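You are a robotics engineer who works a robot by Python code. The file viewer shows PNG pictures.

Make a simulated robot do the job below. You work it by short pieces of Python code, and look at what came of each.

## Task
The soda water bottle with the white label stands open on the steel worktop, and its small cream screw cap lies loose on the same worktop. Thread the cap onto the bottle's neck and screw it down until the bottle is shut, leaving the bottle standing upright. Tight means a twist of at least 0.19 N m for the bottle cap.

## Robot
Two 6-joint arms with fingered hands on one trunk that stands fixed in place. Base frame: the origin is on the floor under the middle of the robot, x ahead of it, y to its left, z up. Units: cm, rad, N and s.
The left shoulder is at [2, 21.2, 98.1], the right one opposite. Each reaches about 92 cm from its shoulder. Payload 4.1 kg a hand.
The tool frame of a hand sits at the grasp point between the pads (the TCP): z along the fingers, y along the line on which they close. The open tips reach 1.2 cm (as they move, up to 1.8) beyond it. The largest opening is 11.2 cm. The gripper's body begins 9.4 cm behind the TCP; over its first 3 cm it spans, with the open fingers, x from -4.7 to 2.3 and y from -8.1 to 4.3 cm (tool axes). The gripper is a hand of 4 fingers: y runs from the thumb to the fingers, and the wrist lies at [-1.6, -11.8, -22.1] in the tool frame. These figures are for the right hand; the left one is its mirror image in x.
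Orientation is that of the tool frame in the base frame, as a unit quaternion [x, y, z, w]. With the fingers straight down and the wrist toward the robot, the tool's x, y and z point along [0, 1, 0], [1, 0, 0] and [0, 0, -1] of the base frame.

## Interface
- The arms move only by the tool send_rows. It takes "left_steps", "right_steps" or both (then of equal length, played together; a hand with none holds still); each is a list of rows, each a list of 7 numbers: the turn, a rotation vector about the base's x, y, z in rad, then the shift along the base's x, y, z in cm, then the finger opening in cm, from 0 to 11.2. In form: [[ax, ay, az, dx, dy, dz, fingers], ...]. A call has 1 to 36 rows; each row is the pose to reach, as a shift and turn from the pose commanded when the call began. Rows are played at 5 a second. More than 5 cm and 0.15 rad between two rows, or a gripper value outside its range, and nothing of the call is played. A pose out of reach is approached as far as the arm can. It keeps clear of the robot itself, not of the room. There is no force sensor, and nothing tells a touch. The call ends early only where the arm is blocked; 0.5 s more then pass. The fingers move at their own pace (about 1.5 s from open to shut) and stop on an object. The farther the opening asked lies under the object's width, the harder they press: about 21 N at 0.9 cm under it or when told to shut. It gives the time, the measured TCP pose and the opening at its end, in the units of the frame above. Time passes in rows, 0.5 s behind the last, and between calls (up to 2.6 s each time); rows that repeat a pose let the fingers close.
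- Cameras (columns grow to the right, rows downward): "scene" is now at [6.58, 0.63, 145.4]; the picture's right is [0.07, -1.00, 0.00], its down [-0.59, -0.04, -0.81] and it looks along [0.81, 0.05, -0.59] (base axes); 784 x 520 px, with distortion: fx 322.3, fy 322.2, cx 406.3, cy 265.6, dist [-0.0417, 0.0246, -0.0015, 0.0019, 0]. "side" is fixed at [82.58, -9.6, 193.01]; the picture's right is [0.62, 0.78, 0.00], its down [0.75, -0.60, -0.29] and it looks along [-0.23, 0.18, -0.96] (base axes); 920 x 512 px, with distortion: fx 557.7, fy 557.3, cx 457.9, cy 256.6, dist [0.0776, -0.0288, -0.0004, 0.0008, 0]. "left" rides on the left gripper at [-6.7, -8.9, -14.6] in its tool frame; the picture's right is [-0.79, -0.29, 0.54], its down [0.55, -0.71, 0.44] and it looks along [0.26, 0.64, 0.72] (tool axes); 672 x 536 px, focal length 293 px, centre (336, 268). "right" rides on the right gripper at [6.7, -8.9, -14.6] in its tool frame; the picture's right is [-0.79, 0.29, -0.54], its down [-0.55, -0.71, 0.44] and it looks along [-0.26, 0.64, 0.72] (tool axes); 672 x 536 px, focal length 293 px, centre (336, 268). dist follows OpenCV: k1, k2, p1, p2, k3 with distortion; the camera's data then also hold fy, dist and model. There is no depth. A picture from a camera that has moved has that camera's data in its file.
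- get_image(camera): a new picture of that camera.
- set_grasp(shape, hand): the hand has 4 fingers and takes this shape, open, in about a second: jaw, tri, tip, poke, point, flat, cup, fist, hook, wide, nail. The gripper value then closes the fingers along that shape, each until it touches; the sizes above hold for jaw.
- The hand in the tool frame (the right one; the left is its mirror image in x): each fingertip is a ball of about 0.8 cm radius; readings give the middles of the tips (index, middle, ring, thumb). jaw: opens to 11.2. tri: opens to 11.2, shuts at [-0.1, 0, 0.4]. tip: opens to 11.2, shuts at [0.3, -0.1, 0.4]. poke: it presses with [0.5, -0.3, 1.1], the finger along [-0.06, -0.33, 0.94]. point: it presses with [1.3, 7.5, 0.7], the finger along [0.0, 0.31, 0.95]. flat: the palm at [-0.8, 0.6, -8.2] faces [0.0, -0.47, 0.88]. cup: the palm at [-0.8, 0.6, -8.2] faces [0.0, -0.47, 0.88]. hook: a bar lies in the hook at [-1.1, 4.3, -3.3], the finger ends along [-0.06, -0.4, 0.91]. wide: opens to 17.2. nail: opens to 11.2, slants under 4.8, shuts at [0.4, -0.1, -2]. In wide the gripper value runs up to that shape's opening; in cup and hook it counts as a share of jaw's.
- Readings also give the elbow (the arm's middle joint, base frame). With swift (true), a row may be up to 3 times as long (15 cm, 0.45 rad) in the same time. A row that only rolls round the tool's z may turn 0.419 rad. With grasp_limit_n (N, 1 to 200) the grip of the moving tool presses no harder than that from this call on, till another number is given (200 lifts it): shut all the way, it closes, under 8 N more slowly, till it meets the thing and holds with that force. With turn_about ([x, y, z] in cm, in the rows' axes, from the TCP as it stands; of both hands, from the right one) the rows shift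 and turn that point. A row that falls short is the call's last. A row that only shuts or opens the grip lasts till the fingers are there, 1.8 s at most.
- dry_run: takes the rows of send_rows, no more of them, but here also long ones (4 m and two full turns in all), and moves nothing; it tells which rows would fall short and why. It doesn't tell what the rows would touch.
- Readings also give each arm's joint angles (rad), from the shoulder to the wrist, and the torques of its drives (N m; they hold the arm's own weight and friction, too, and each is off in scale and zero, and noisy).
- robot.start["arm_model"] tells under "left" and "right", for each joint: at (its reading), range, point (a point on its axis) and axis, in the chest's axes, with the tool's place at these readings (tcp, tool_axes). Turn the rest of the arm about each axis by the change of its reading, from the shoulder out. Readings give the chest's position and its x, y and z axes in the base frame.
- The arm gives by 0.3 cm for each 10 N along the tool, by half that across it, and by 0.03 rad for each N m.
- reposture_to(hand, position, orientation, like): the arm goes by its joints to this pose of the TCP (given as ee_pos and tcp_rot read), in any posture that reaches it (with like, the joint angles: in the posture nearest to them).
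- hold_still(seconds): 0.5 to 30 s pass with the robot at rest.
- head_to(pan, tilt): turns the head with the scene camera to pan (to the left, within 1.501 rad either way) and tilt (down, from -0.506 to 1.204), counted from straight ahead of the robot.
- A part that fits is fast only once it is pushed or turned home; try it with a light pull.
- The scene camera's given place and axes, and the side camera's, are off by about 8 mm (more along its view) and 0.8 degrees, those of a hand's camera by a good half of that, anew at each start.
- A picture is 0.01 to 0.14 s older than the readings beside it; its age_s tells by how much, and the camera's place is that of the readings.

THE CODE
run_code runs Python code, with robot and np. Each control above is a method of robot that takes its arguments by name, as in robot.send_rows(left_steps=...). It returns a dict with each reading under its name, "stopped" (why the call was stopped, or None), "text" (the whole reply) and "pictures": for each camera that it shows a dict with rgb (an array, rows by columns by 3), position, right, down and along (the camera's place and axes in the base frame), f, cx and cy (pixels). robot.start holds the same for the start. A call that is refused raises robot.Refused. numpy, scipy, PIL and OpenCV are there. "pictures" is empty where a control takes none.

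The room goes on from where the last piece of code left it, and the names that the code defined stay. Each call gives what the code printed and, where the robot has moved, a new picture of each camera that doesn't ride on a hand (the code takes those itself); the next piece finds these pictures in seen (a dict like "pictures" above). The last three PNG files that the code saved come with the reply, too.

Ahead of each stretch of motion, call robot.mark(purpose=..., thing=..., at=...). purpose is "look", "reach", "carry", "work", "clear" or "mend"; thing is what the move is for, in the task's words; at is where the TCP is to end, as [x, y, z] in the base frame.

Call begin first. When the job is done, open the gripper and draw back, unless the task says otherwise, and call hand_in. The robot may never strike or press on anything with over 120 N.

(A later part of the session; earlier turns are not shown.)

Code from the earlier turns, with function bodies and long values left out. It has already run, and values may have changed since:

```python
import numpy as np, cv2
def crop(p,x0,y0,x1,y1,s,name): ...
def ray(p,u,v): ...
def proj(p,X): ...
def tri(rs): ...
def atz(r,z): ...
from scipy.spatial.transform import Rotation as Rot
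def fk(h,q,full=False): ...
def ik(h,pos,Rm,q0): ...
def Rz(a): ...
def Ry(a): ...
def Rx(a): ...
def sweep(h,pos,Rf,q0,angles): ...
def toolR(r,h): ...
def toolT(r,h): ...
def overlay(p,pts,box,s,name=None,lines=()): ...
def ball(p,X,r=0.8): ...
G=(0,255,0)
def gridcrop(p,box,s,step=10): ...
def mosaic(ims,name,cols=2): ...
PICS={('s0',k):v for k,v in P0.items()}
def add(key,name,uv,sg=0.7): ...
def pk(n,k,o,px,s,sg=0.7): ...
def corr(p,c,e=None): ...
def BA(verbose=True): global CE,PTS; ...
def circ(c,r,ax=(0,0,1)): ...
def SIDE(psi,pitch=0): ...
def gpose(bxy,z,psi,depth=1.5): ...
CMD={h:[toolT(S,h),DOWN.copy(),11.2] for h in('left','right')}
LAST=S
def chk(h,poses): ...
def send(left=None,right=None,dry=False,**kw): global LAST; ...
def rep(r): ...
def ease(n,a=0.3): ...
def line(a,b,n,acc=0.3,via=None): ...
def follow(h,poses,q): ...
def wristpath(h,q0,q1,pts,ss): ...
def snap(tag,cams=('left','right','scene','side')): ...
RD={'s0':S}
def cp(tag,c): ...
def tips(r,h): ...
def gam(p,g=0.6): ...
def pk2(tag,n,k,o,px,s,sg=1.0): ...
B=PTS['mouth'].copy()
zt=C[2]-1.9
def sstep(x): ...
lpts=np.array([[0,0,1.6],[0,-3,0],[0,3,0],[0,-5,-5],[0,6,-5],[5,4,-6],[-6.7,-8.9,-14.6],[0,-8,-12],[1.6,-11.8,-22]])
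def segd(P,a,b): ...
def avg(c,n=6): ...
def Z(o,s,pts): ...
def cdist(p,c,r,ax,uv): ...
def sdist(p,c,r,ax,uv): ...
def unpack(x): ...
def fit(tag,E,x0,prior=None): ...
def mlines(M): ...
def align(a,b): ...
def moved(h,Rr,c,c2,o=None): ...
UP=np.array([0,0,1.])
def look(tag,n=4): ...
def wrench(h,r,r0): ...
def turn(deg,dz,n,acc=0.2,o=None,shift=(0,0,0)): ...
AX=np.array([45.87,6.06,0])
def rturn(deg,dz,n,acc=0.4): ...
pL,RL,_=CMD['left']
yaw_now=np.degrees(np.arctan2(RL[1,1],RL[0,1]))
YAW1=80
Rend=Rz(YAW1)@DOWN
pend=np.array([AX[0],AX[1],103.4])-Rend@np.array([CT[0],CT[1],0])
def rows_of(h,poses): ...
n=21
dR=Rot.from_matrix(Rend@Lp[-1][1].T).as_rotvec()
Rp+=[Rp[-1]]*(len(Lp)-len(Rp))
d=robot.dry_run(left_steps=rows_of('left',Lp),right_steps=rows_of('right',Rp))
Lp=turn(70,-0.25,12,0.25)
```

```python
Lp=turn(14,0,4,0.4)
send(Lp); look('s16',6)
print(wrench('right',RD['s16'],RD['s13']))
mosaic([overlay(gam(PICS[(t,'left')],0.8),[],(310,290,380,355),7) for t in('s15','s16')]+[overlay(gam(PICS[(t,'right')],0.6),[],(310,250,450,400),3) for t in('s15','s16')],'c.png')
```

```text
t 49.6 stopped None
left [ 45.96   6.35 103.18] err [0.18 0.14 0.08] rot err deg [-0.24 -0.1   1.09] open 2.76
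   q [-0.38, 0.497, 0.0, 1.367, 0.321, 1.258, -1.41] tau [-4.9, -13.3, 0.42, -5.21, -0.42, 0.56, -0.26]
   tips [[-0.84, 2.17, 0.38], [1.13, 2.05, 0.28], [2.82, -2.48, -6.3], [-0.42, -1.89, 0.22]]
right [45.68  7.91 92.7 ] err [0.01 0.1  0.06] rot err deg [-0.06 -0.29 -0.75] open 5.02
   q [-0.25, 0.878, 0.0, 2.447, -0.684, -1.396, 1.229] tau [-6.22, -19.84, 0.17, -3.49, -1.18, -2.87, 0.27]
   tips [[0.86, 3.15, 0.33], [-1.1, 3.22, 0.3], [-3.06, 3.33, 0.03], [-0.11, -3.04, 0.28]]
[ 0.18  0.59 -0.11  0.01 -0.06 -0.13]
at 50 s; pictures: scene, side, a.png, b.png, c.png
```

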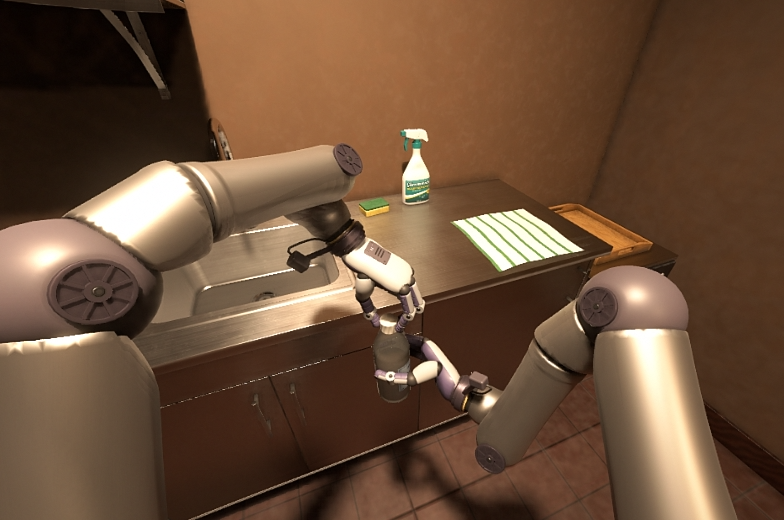

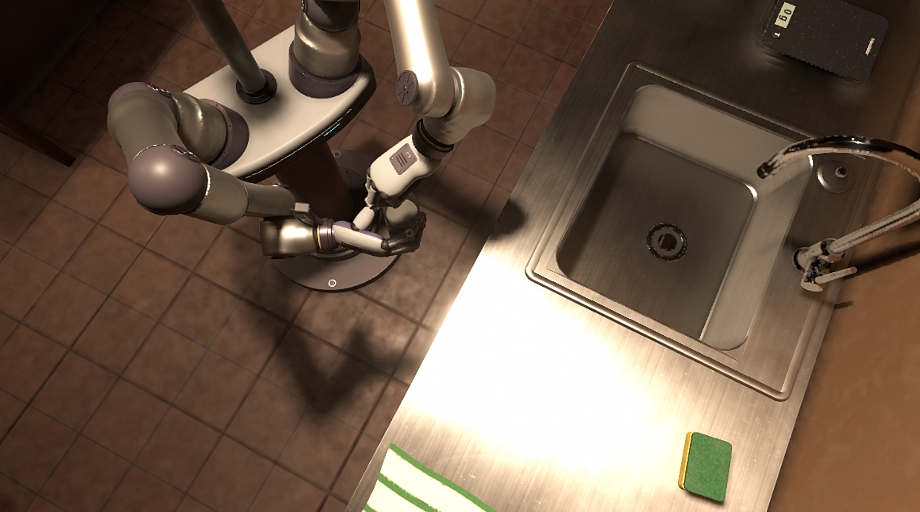

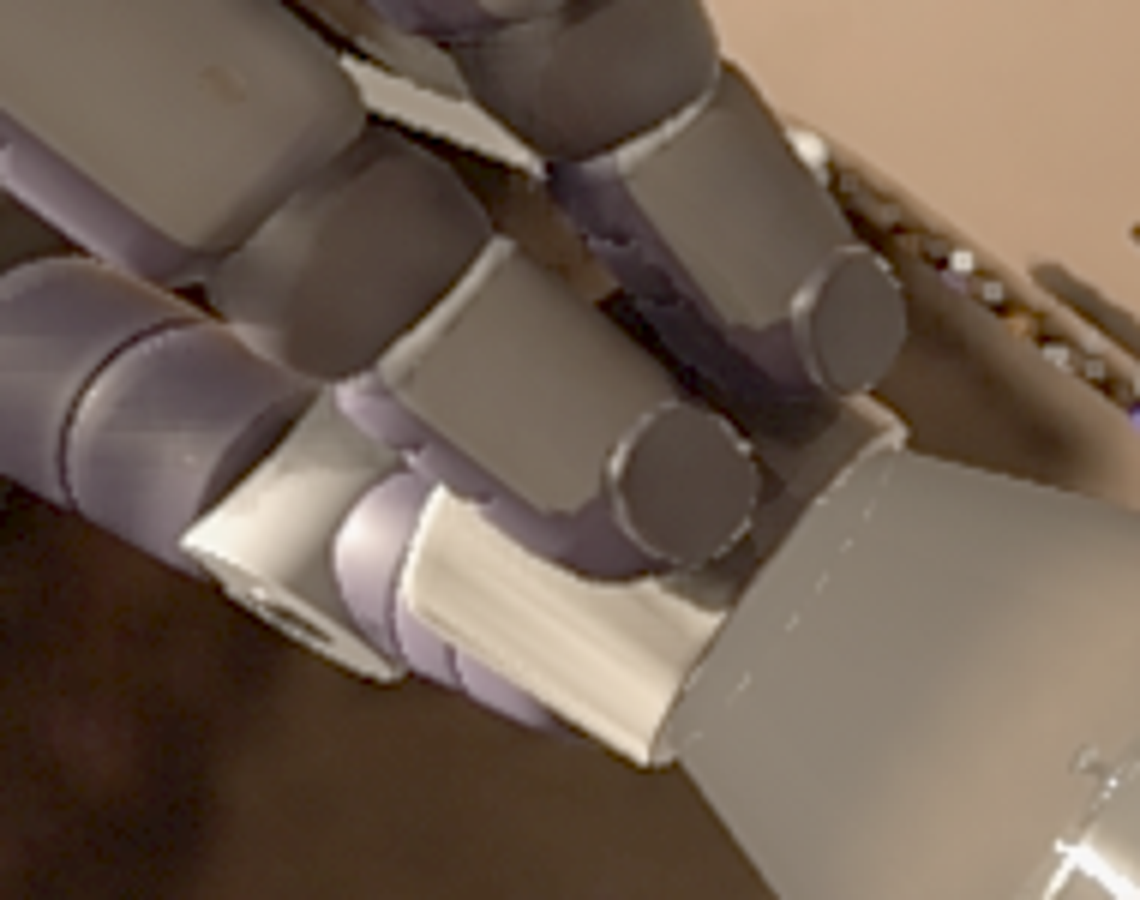

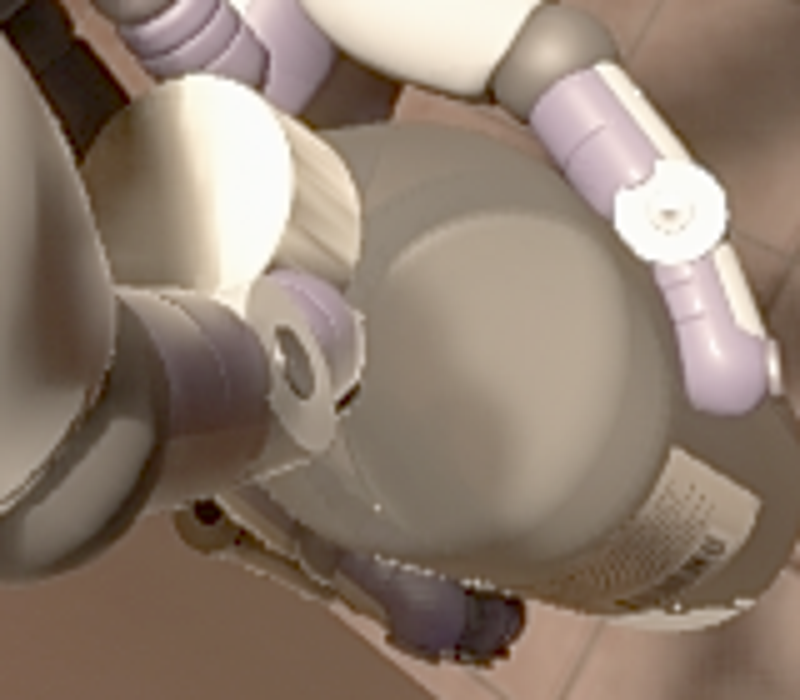

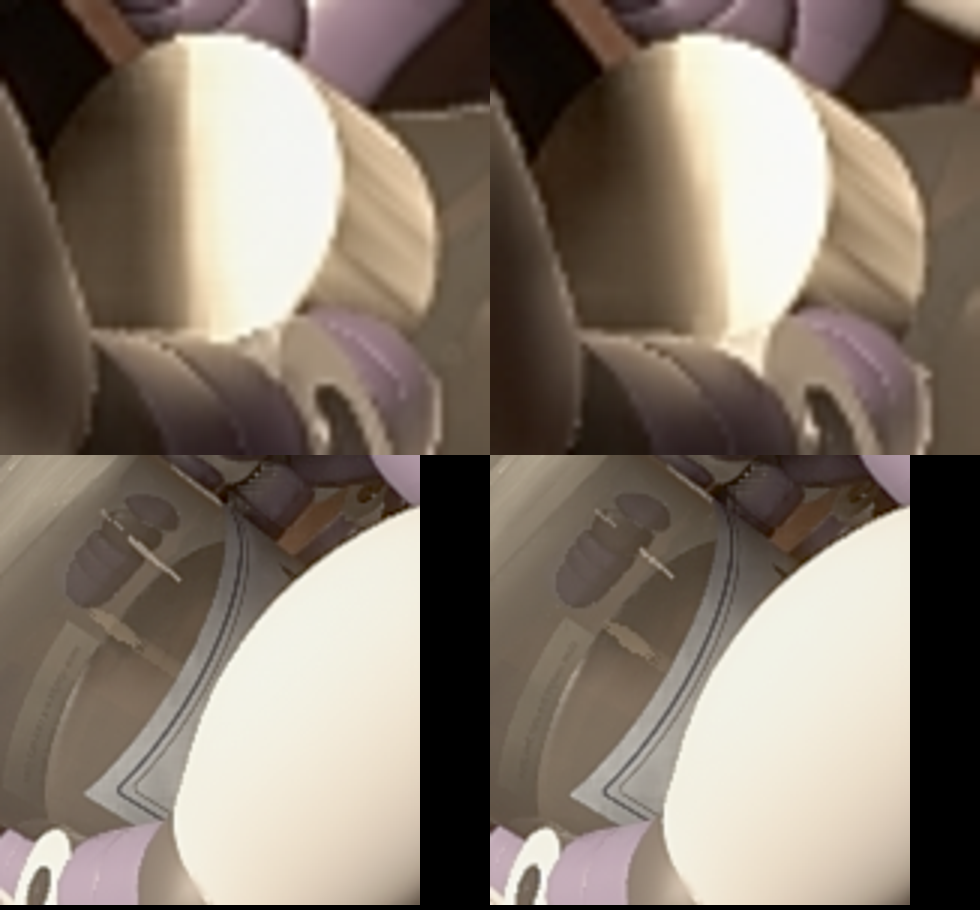

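```python
pL,RL,_=CMD['left']; pR,RR,_=CMD['right']
N=29; D=4
Lp=[[pL,RL,5.5]]
a0=pL; a1=pL+[0,0,9]; a2=np.array([44,16,115.]); a3=np.array([42,28,116.])
for s in ease(18,0.35):
    Lp.append([(1-s)**3*a0+3*s*(1-s)**2*a1+3*s*s*(1-s)*a2+s**3*a3,Rz(60*sstep((s-0.1)/0.9))@RL,5.5+3.5*s])
Lp+=[Lp[-1]]*(N-len(Lp))
Rp=[[pR,RR,3.6]]*D
for s in ease(N-D,0.35):
    xy=(1-s)**2*AX[:2]+2*s*(1-s)*np.array([58,-5])+s*s*B[:2]
    z=pR[2]+(103.8-pR[2])*sstep(s/0.5)-1.7*sstep((s-0.75)/0.25)
    Q=Rz(-43*s); p=np.r_[xy,0]+Q@(pR-AX); p[2]=z
    Rp.append([p,Q@RR,3.6])
for l,r_ in zip(Lp,Rp):
    c=r_[0]+r_[1]@RR.T@(np.r_[AX[:2],pR[2]]-pR); P=l[0]+lpts[1:]@l[1].T
    print(l[0],c,'edge %.1f bottom %.1f'%(60.9-c[:2]@[0.917,0.399]-3.4,c[2]-9.7),'L-bottle %.1f'%segd(P,c-[0,0,9],c+[0,0,11]).min())
print(chk('left',Lp),chk('right',Rp))
d=robot.dry_run(left_steps=rows_of('left',Lp),right_steps=rows_of('right',Rp)); print(d['text'][:200])
```

```text
[ 45.78   6.21 103.1 ] [45.87  6.06 92.64] edge 13.0 bottom 82.9 L-bottle 2.9
[ 45.78   6.21 103.15] [45.87  6.06 92.64] edge 13.0 bottom 82.9 L-bottle 2.9
[ 45.78   6.21 103.46] [45.87  6.06 92.64] edge 13.0 bottom 82.9 L-bottle 2.9
[ 45.77   6.26 104.23] [45.87  6.06 92.64] edge 13.0 bottom 82.9 L-bottle 2.9
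[ 45.74   6.45 105.46] [45.89  6.05 92.64] edge 13.0 bottom 82.9 L-bottle 3.2
[ 45.65   6.95 107.02] [46.    5.95 92.64] edge 12.9 bottom 82.9 L-bottle 4.0
[ 45.49   7.84 108.66] [46.28  5.69 92.68] edge 12.8 bottom 83.0 L-bottle 5.2
[ 45.26   9.12 110.16] [46.82  5.23 92.83] edge 12.5 bottom 83.1 L-bottle 6.6
[ 44.97  10.72 111.45] [47.65  4.55 93.24] edge 12.0 bottom 83.5 L-bottle 8.2
[ 44.64  12.61 112.55] [48.79  3.69 94.1 ] edge 11.3 bottom 84.4 L-bottle 10.2
[ 44.26  14.76 113.48] [50.24  2.7  95.49] edge 10.4 bottom 85.8 L-bottle 12.6
[ 43.85  17.15 114.25] [51.95  1.65 97.34] edge 9.2 bottom 87.6 L-bottle 15.7
[ 43.4   19.74 114.87] [53.84  0.63 99.38] edge 7.9 bottom 89.7 L-bottle 18.6
[ 42.95  22.39 115.35] [ 55.84  -0.31 101.29] edge 6.4 bottom 91.6 L-bottle 21.9
[ 42.55  24.73 115.67] [ 57.93  -1.17 102.81] edge 4.8 bottom 93.1 L-bottle 25.5
[ 42.25  26.48 115.86] [ 60.13  -1.94 103.68] edge 3.1 bottom 94.0 L-bottle 28.6
[ 42.08  27.52 115.96] [ 62.42  -2.64 103.8 ] edge 1.3 bottom 94.1 L-bottle 31.3
[ 42.01  27.94 115.99] [ 64.81  -3.25 103.8 ] edge -0.6 bottom 94.1 L-bottle 33.5
[ 42.  28. 116.] [ 67.3   -3.79 103.8 ] edge -2.7 bottom 94.1 L-bottle 35.3
[ 42.  28. 116.] [ 69.89  -4.24 103.8 ] edge -4.9 bottom 94.1 L-bottle 37.3
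[ 42.  28. 116.] [ 72.56  -4.6  103.74] edge -7.2 bottom 94.0 L-bottle 39.3
[ 42.  28. 116.] [ 75.2   -4.88 103.34] edge -9.5 bottom 93.6 L-bottle 41.3
[ 42.  28. 116.] [ 77.62  -5.06 102.83] edge -11.7 bottom 93.1 L-bottle 43.2
[ 42.  28. 116.] [ 79.67  -5.17 102.43] edge -13.5 bottom 92.7 L-bottle 44.8
[ 42.  28. 116.] [ 81.23  -5.22 102.21] edge -14.9 bottom 92.5 L-bottle 46.1
[ 42.  28. 116.] [ 82.28  -5.24 102.12] edge -15.9 bottom 92.4 L-bottle 46.9
[ 42.  28. 116.] [ 82.87  -5.25 102.1 ] edge -16.4 bottom 92.4 L-bottle 47.3
[ 42.  28. 116.] [ 83.09  -5.25 102.1 ] edge -16.6 bottom 92.4 L-bottle 47.5
[ 42.  28. 116.] [ 83.12  -5.25 102.1 ] edge -16.6 bottom 92.4 L-bottle 47.5
(np.float64(2.7245214478665956), 0.1486901181023005) (np.float64(3.01712910468067), 0.04618409712969615)
every row is in reach
left fingertips at the last pose, as now bent (base frame): [[43.2, 26.0, 115.6], [44.2, 27.6, 115.7], [41.9, 31.7, 122.3], [40.3, 28.9, 115.8]]
right fingertips at the last pose
at 50 s; pictures: scene, side
```

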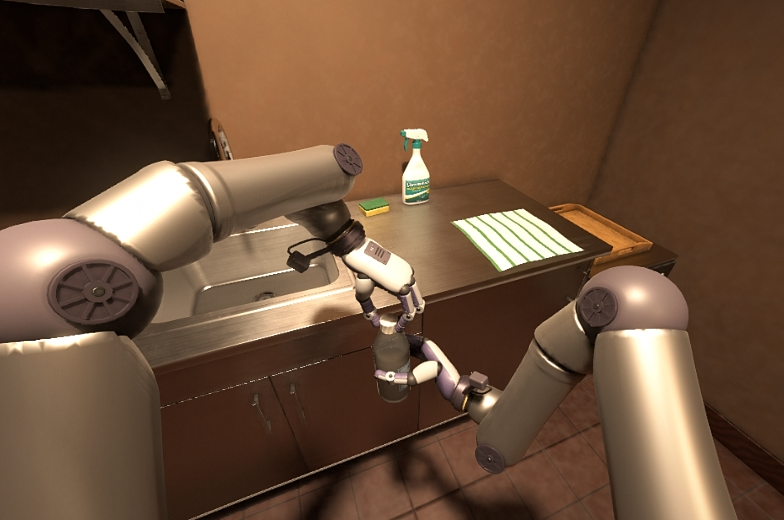

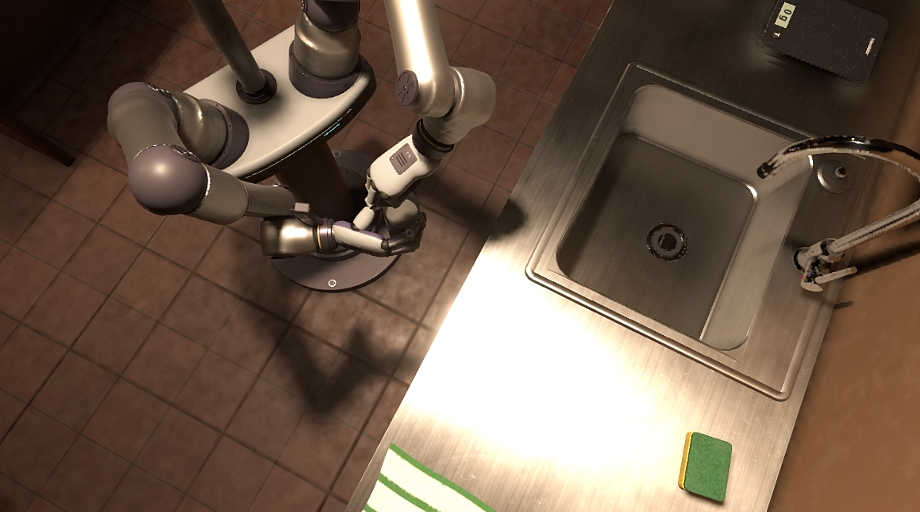

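```python
robot.mark(purpose='carry',thing='shut soda water bottle, back to its place on the worktop (left hand lets go of the cap)',at=[float(v) for v in Rp[-1][0]-[0,0,1.5]])
send(Lp,Rp)
for c in('left','right','scene','side'): PICS[('s17',c)]=avg(c,4)
RD['s17']=LAST
pR2,RR2,_=CMD['right']
c=pR2+RR2@RR.T@(np.r_[AX[:2],pR[2]]-pR); print(c)
def bl(m,ax=UP): return [(circ(m-d*ax,r,ax),G) for d,r in [(-0.2,1.62),(1.7,1.62),(7.2,3.39),(20.05,3.39)]]
m=c+[0,0,10.7]
overlay(gam(cp('s17','right'),0.7),[],(110,140,550,490),2,'a.png',bl(m))
mosaic([overlay(gam(cp('s17','scene'),0.7),[],(415,175,485,275),8,None,bl(m)),overlay(gam(cp('s17','side'),0.7),[],(445,365,515,445),8,None,bl(m))],'b.png')
overlay(gam(cp('s17','left'),0.7),[],(0,0,672,536),1,'c.png',bl(m))
```

```text
t 56.9 stopped None
left [ 41.96  27.91 115.81] err [-0.04 -0.09 -0.19] rot err deg [-0.05 -0.15 -0.18] open 9.19
   q [-0.169, -0.005, 0.0, 1.504, 0.005, 1.147, -0.606] tau [-2.81, -6.73, 0.45, -6.74, -0.3, -0.73, 0.12]
   tips [[-1.12, 5.31, 0.43], [1.09, 5.25, 0.4], [2.7, -2.06, -4.59], [0.09, -5.44, 0.37]]
right [ 84.05  -3.84 102.18] err [-0.12 -0.    0.08] rot err deg [ 0.18  0.19 -0.11] open 4.99
   q [-0.239, 1.077, 0.0, 1.131, 0.009, -0.522, 1.206] tau [-9.72, -29.09, 0.09, -10.47, -1.57, -2.74, 0.12]
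   tips [[0.86, 3.15, 0.33], [-1.13, 3.21, 0.4], [-3.06, 3.33, 0.03], [0.04, -2.98, 0.3]]
[ 83.12  -5.25 102.1 ]
at 57 s; pictures: scene, side, a.png, b.png, c.png
```

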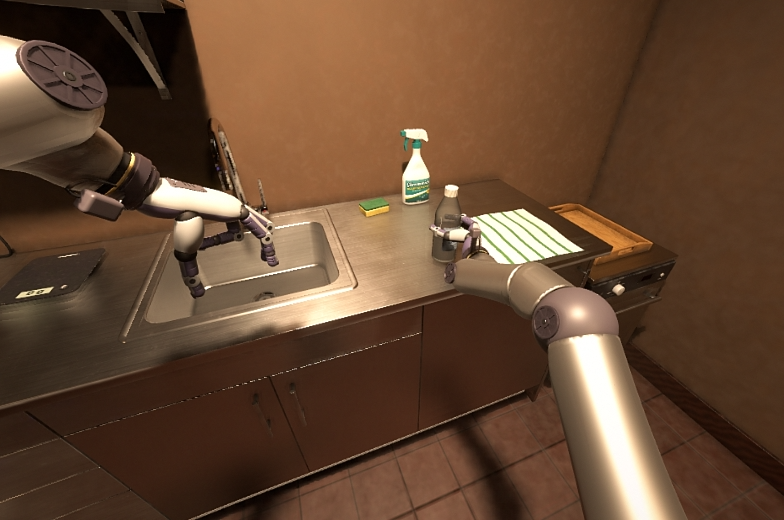

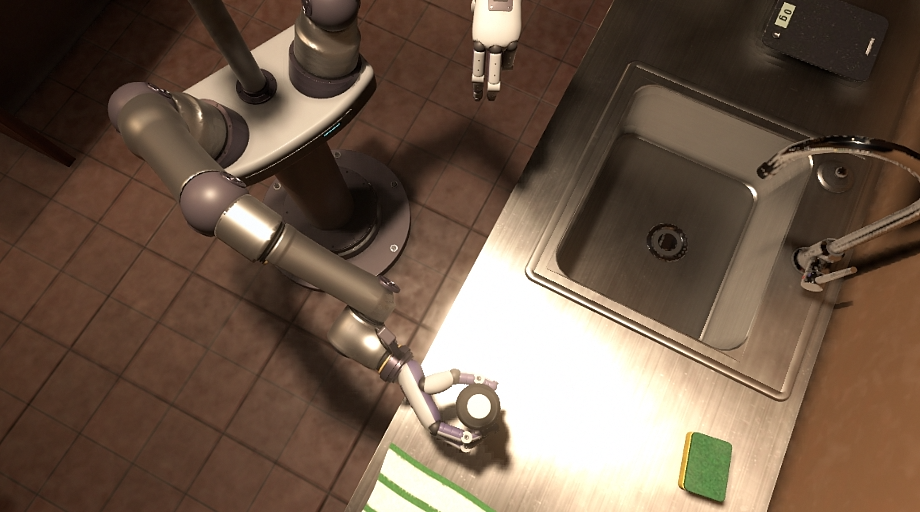

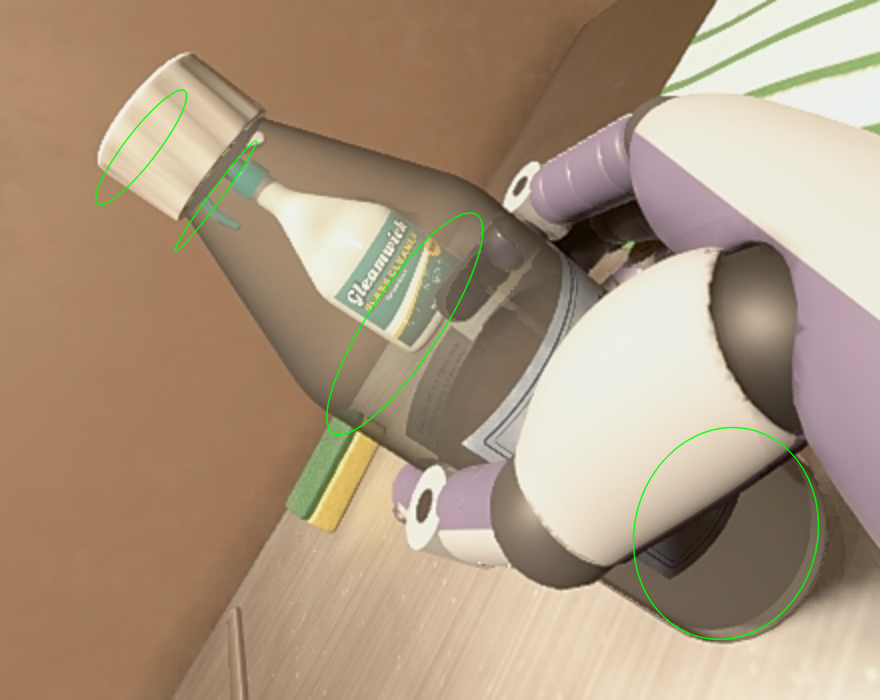

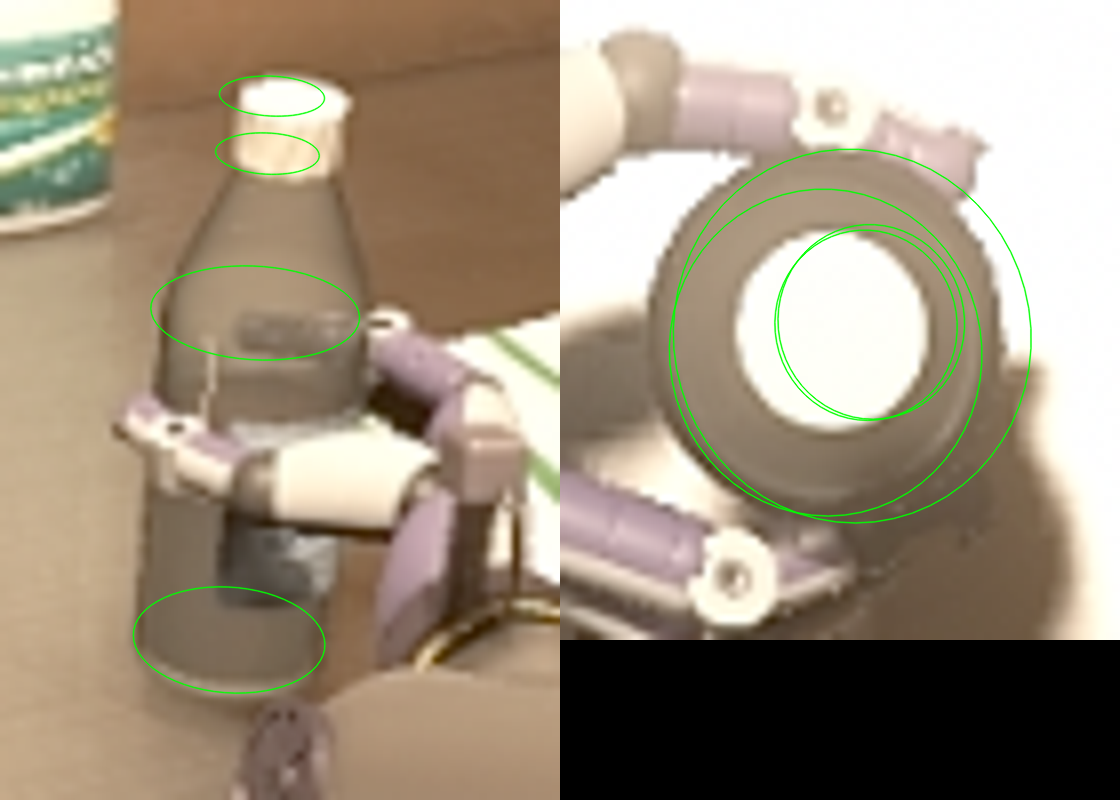

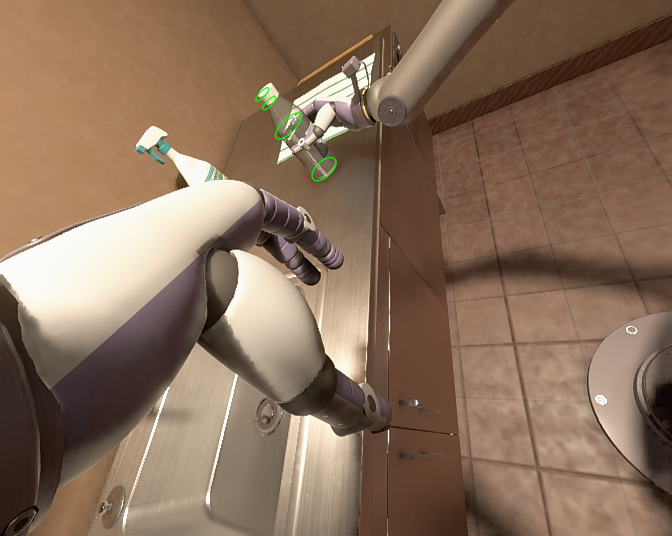

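```python
top,e=tri([ray(cp('s17','scene'),415+295/8,175+96/8),ray(cp('s17','side'),445+273/8,365+332/8),ray(cp('s17','right'),110+147/2,140+113/2)]); print(top,e)
bot=np.array([83.05,-5.35,top[2]-20.45]); ax=(top-bot)/np.linalg.norm(top-bot); print(np.degrees(ax[:2]),bot)
g=moved('right',align(ax,UP),bot,[bot[0],bot[1],zt-0.15]); print(g[0],np.degrees(np.arcsin(g[1][2,2])))
send(None,line(CMD['right'],g,7,0.45))
for c_ in('right','scene','side'): PICS[('s18',c_)]=avg(c_,3)
RD['s18']=LAST; print(wrench('right',RD['s18'],RD['s17']))
m=np.array([bot[0],bot[1],zt+20.23])
overlay(gam(cp('s18','right'),0.7),[],(110,140,550,490),2,'a.png',bl(m))
mosaic([overlay(gam(cp('s18','scene'),0.7),[],(415,175,485,275),8,None,bl(m)),overlay(gam(cp('s18','side'),0.7),[],(445,365,515,445),8,None,bl(m))],'b.png')
```

```text
[ 82.84  -5.97 113.19] [0.07, 0.07, 0.1]
[-0.58 -1.73] [83.05 -5.35 92.74]
[ 84.27  -3.56 100.15] -3.59303199646528
t 58.8 stopped None
left [ 41.93  27.92 115.82] err [-0.07 -0.08 -0.18] rot err deg [-0.05 -0.15 -0.18] open 9.19
   q [-0.169, -0.005, 0.0, 1.504, 0.005, 1.147, -0.606] tau [-2.81, -6.8, 0.39, -6.77, -0.3, -0.77, 0.11]
   tips [[-1.12, 5.31, 0.43], [1.09, 5.25, 0.4], [2.7, -2.06, -4.59], [0.09, -5.44, 0.37]]
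right [ 84.13  -3.68 100.53] err [-0.14 -0.12  0.38] rot err deg [-0.09 -0.56 -0.11] open 4.96
   q [-0.232, 1.103, 0.0, 1.122, 0.003, -0.532, 1.178] tau [-6.65, -20.99, 0.06, -5.8, -0.75, -0.67, -0.1]
   tips [[0.86, 3.15, 0.33], [-1.13, 3.21, 0.4], [-3.06, 3.33, 0.03], [0.15, -3.08, 0.19]]
[-0.06 -0.04 10.77 -0.3   0.34  0.18]
at 59 s; pictures: scene, side, a.png, b.png
```

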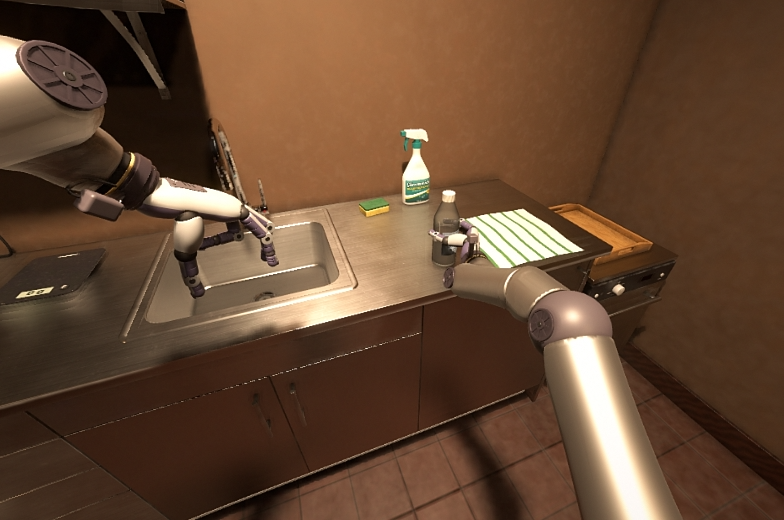

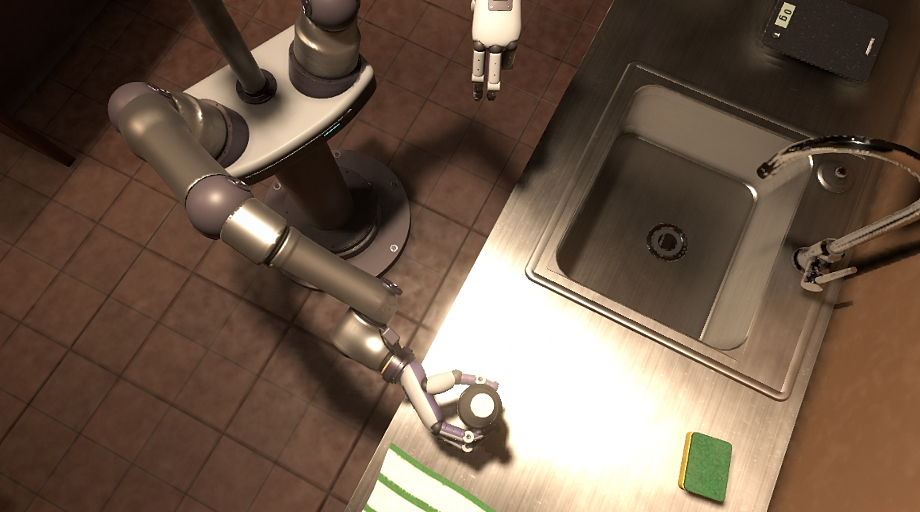

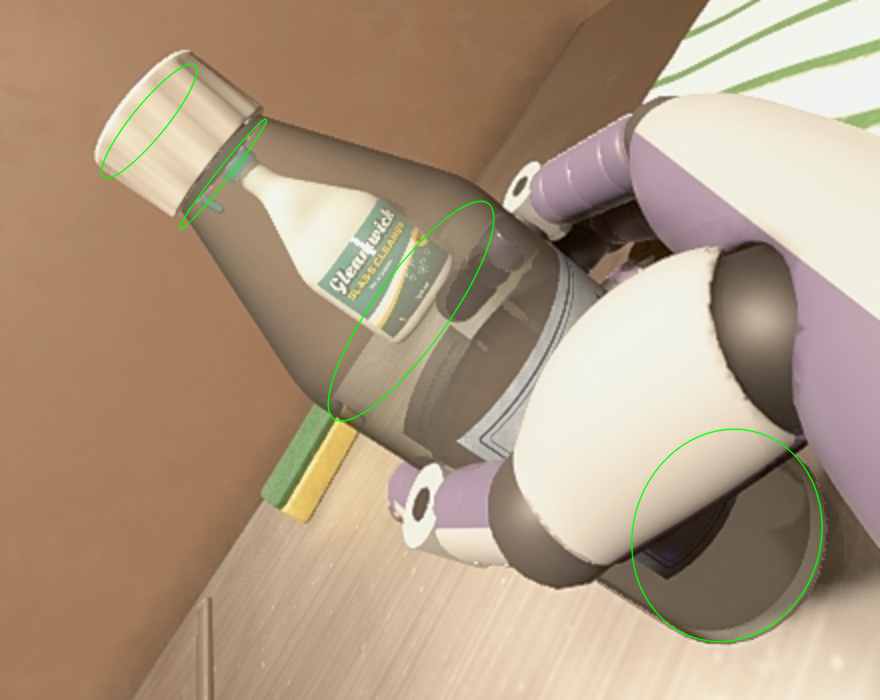

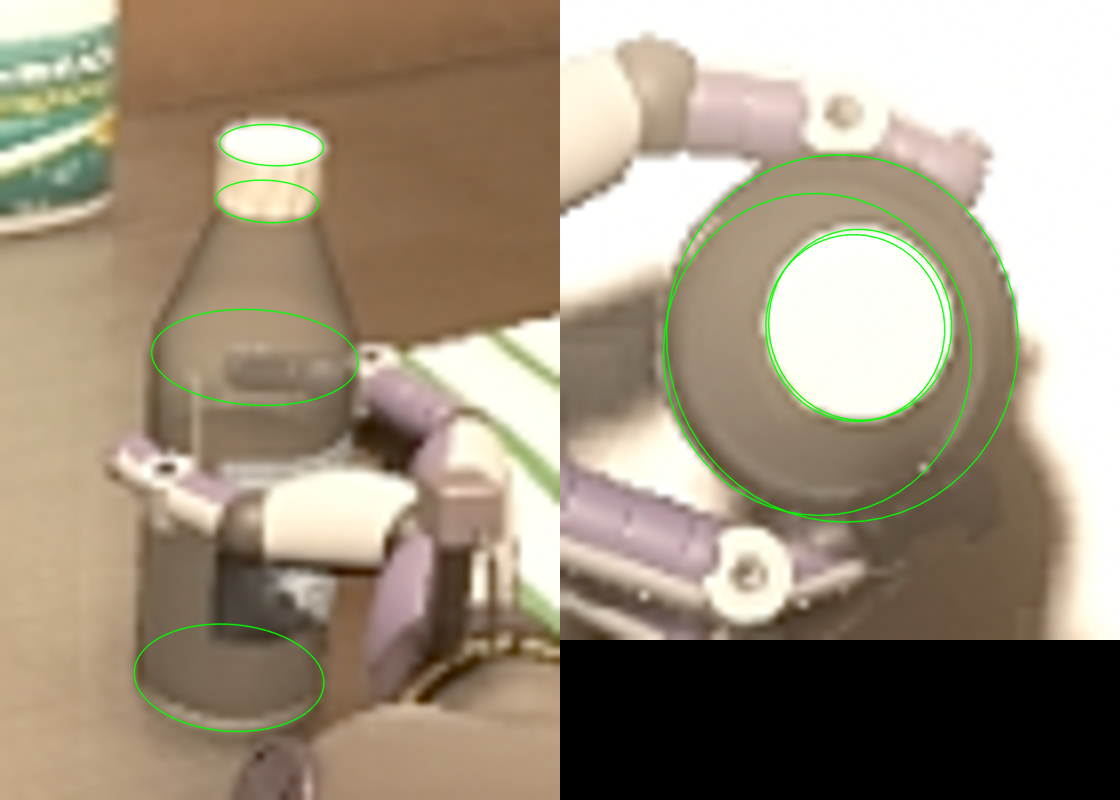

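```python
p,R,_=CMD['right']; zdir=R[:,2].copy(); zdir[2]=0; zdir/=np.linalg.norm(zdir)
end=p-17*zdir+[-4,0,7]
robot.mark(purpose='clear',thing='soda water bottle',at=[float(v) for v in end])
Rp=[[p,R,10.8]]+line([p,R,10.8],[end,R,11.2],12,0.4,via=p-12*zdir+[0,0,1.5])
d=robot.dry_run(right_steps=rows_of('right',Rp)); print(d['text'][:100])
if 'every row is in reach' in d['text']:
    send(None,Rp)
    for c_ in('right','scene','side','left'): PICS[('s19',c_)]=avg(c_,3)
    overlay(gam(cp('s19','right'),0.8),[],(0,150,450,536),2,'a.png')
    mosaic([overlay(gam(cp('s19','scene'),0.7),[],(415,175,485,275),8,None,bl(m)),overlay(gam(cp('s19','side'),0.7),[],(445,365,515,445),8,None,bl(m))],'b.png')
```

```text
every row is in reach
right fingertips at the last pose, as now bent (base frame): [[72.5, -18.6, 10
t 63.3 stopped None
left [ 41.94  27.91 115.82] err [-0.06 -0.09 -0.18] rot err deg [-0.05 -0.15 -0.18] open 9.19
   q [-0.169, -0.005, 0.0, 1.504, 0.005, 1.147, -0.606] tau [-2.81, -6.86, 0.48, -6.67, -0.31, -0.78, 0.1]
   tips [[-1.12, 5.31, 0.43], [1.09, 5.25, 0.4], [2.7, -2.06, -4.59], [0.09, -5.44, 0.37]]
right [ 69.63 -17.05 107.16] err [-0.16 -0.1   0.01] rot err deg [-0.08 -0.01 -0.05] open 10.69
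   q [-0.079, 0.571, 0.0, 1.908, -0.213, -0.789, 1.314] tau [-5.77, -17.31, 0.01, -5.95, -0.91, -1.42, -0.07]
   tips [[1.23, 6.18, 0.38], [-1.13, 6.34, 0.44], [-3.38, 6.42, -0.03], [0.01, -6.39, 0.15]]
at 63 s; pictures: scene, side, a.png, b.png
```

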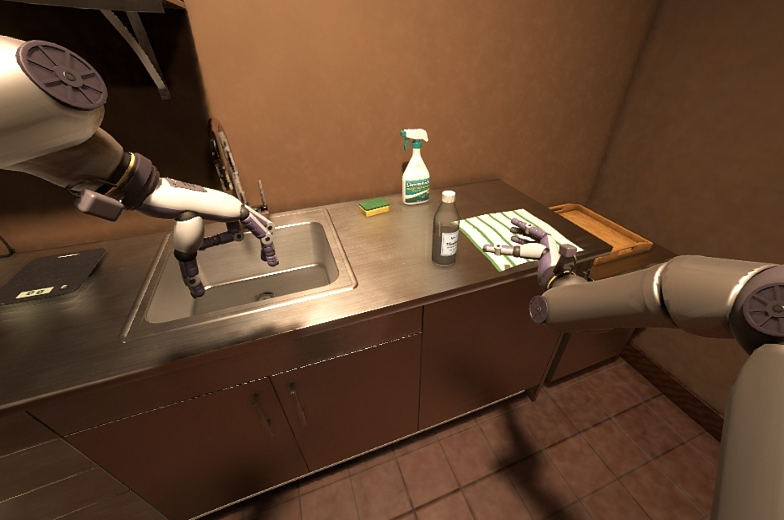

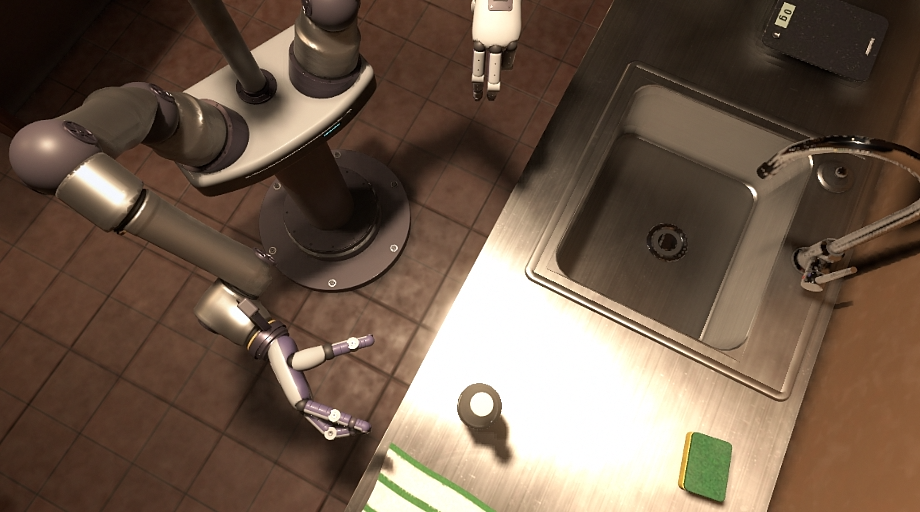

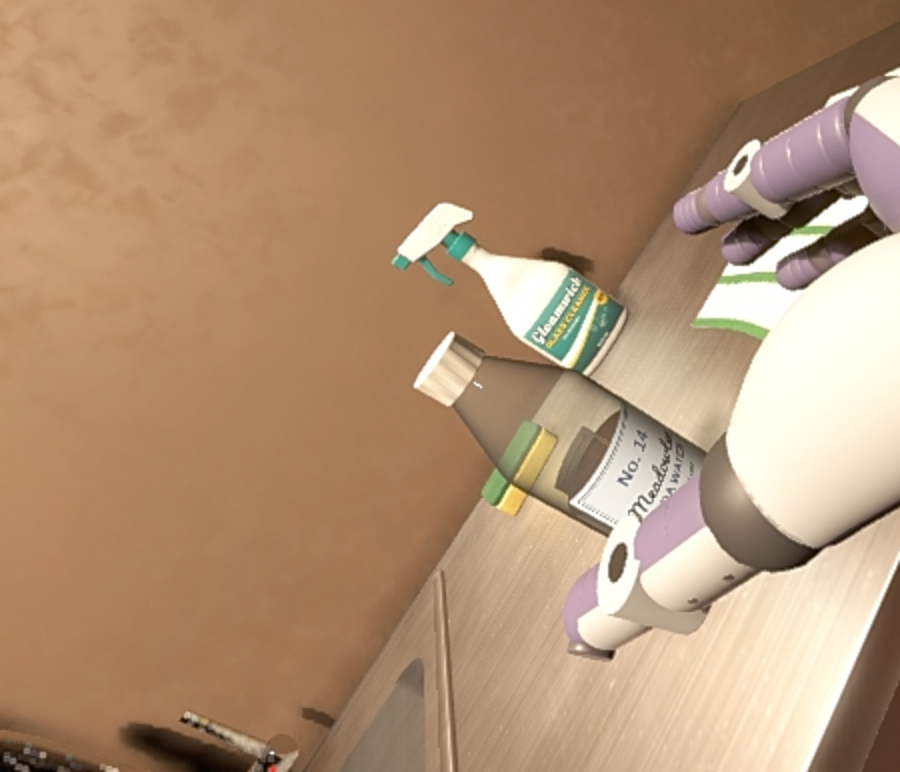

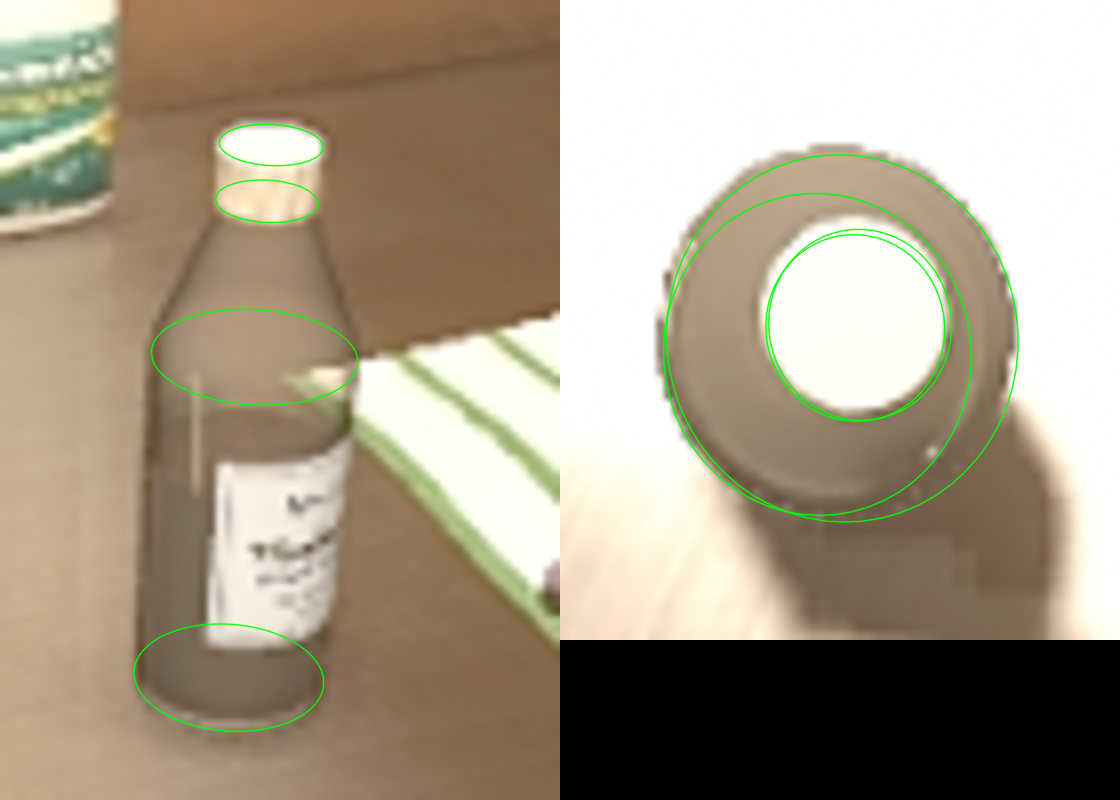

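Request:
hand_in()

```text
Handed in.
```

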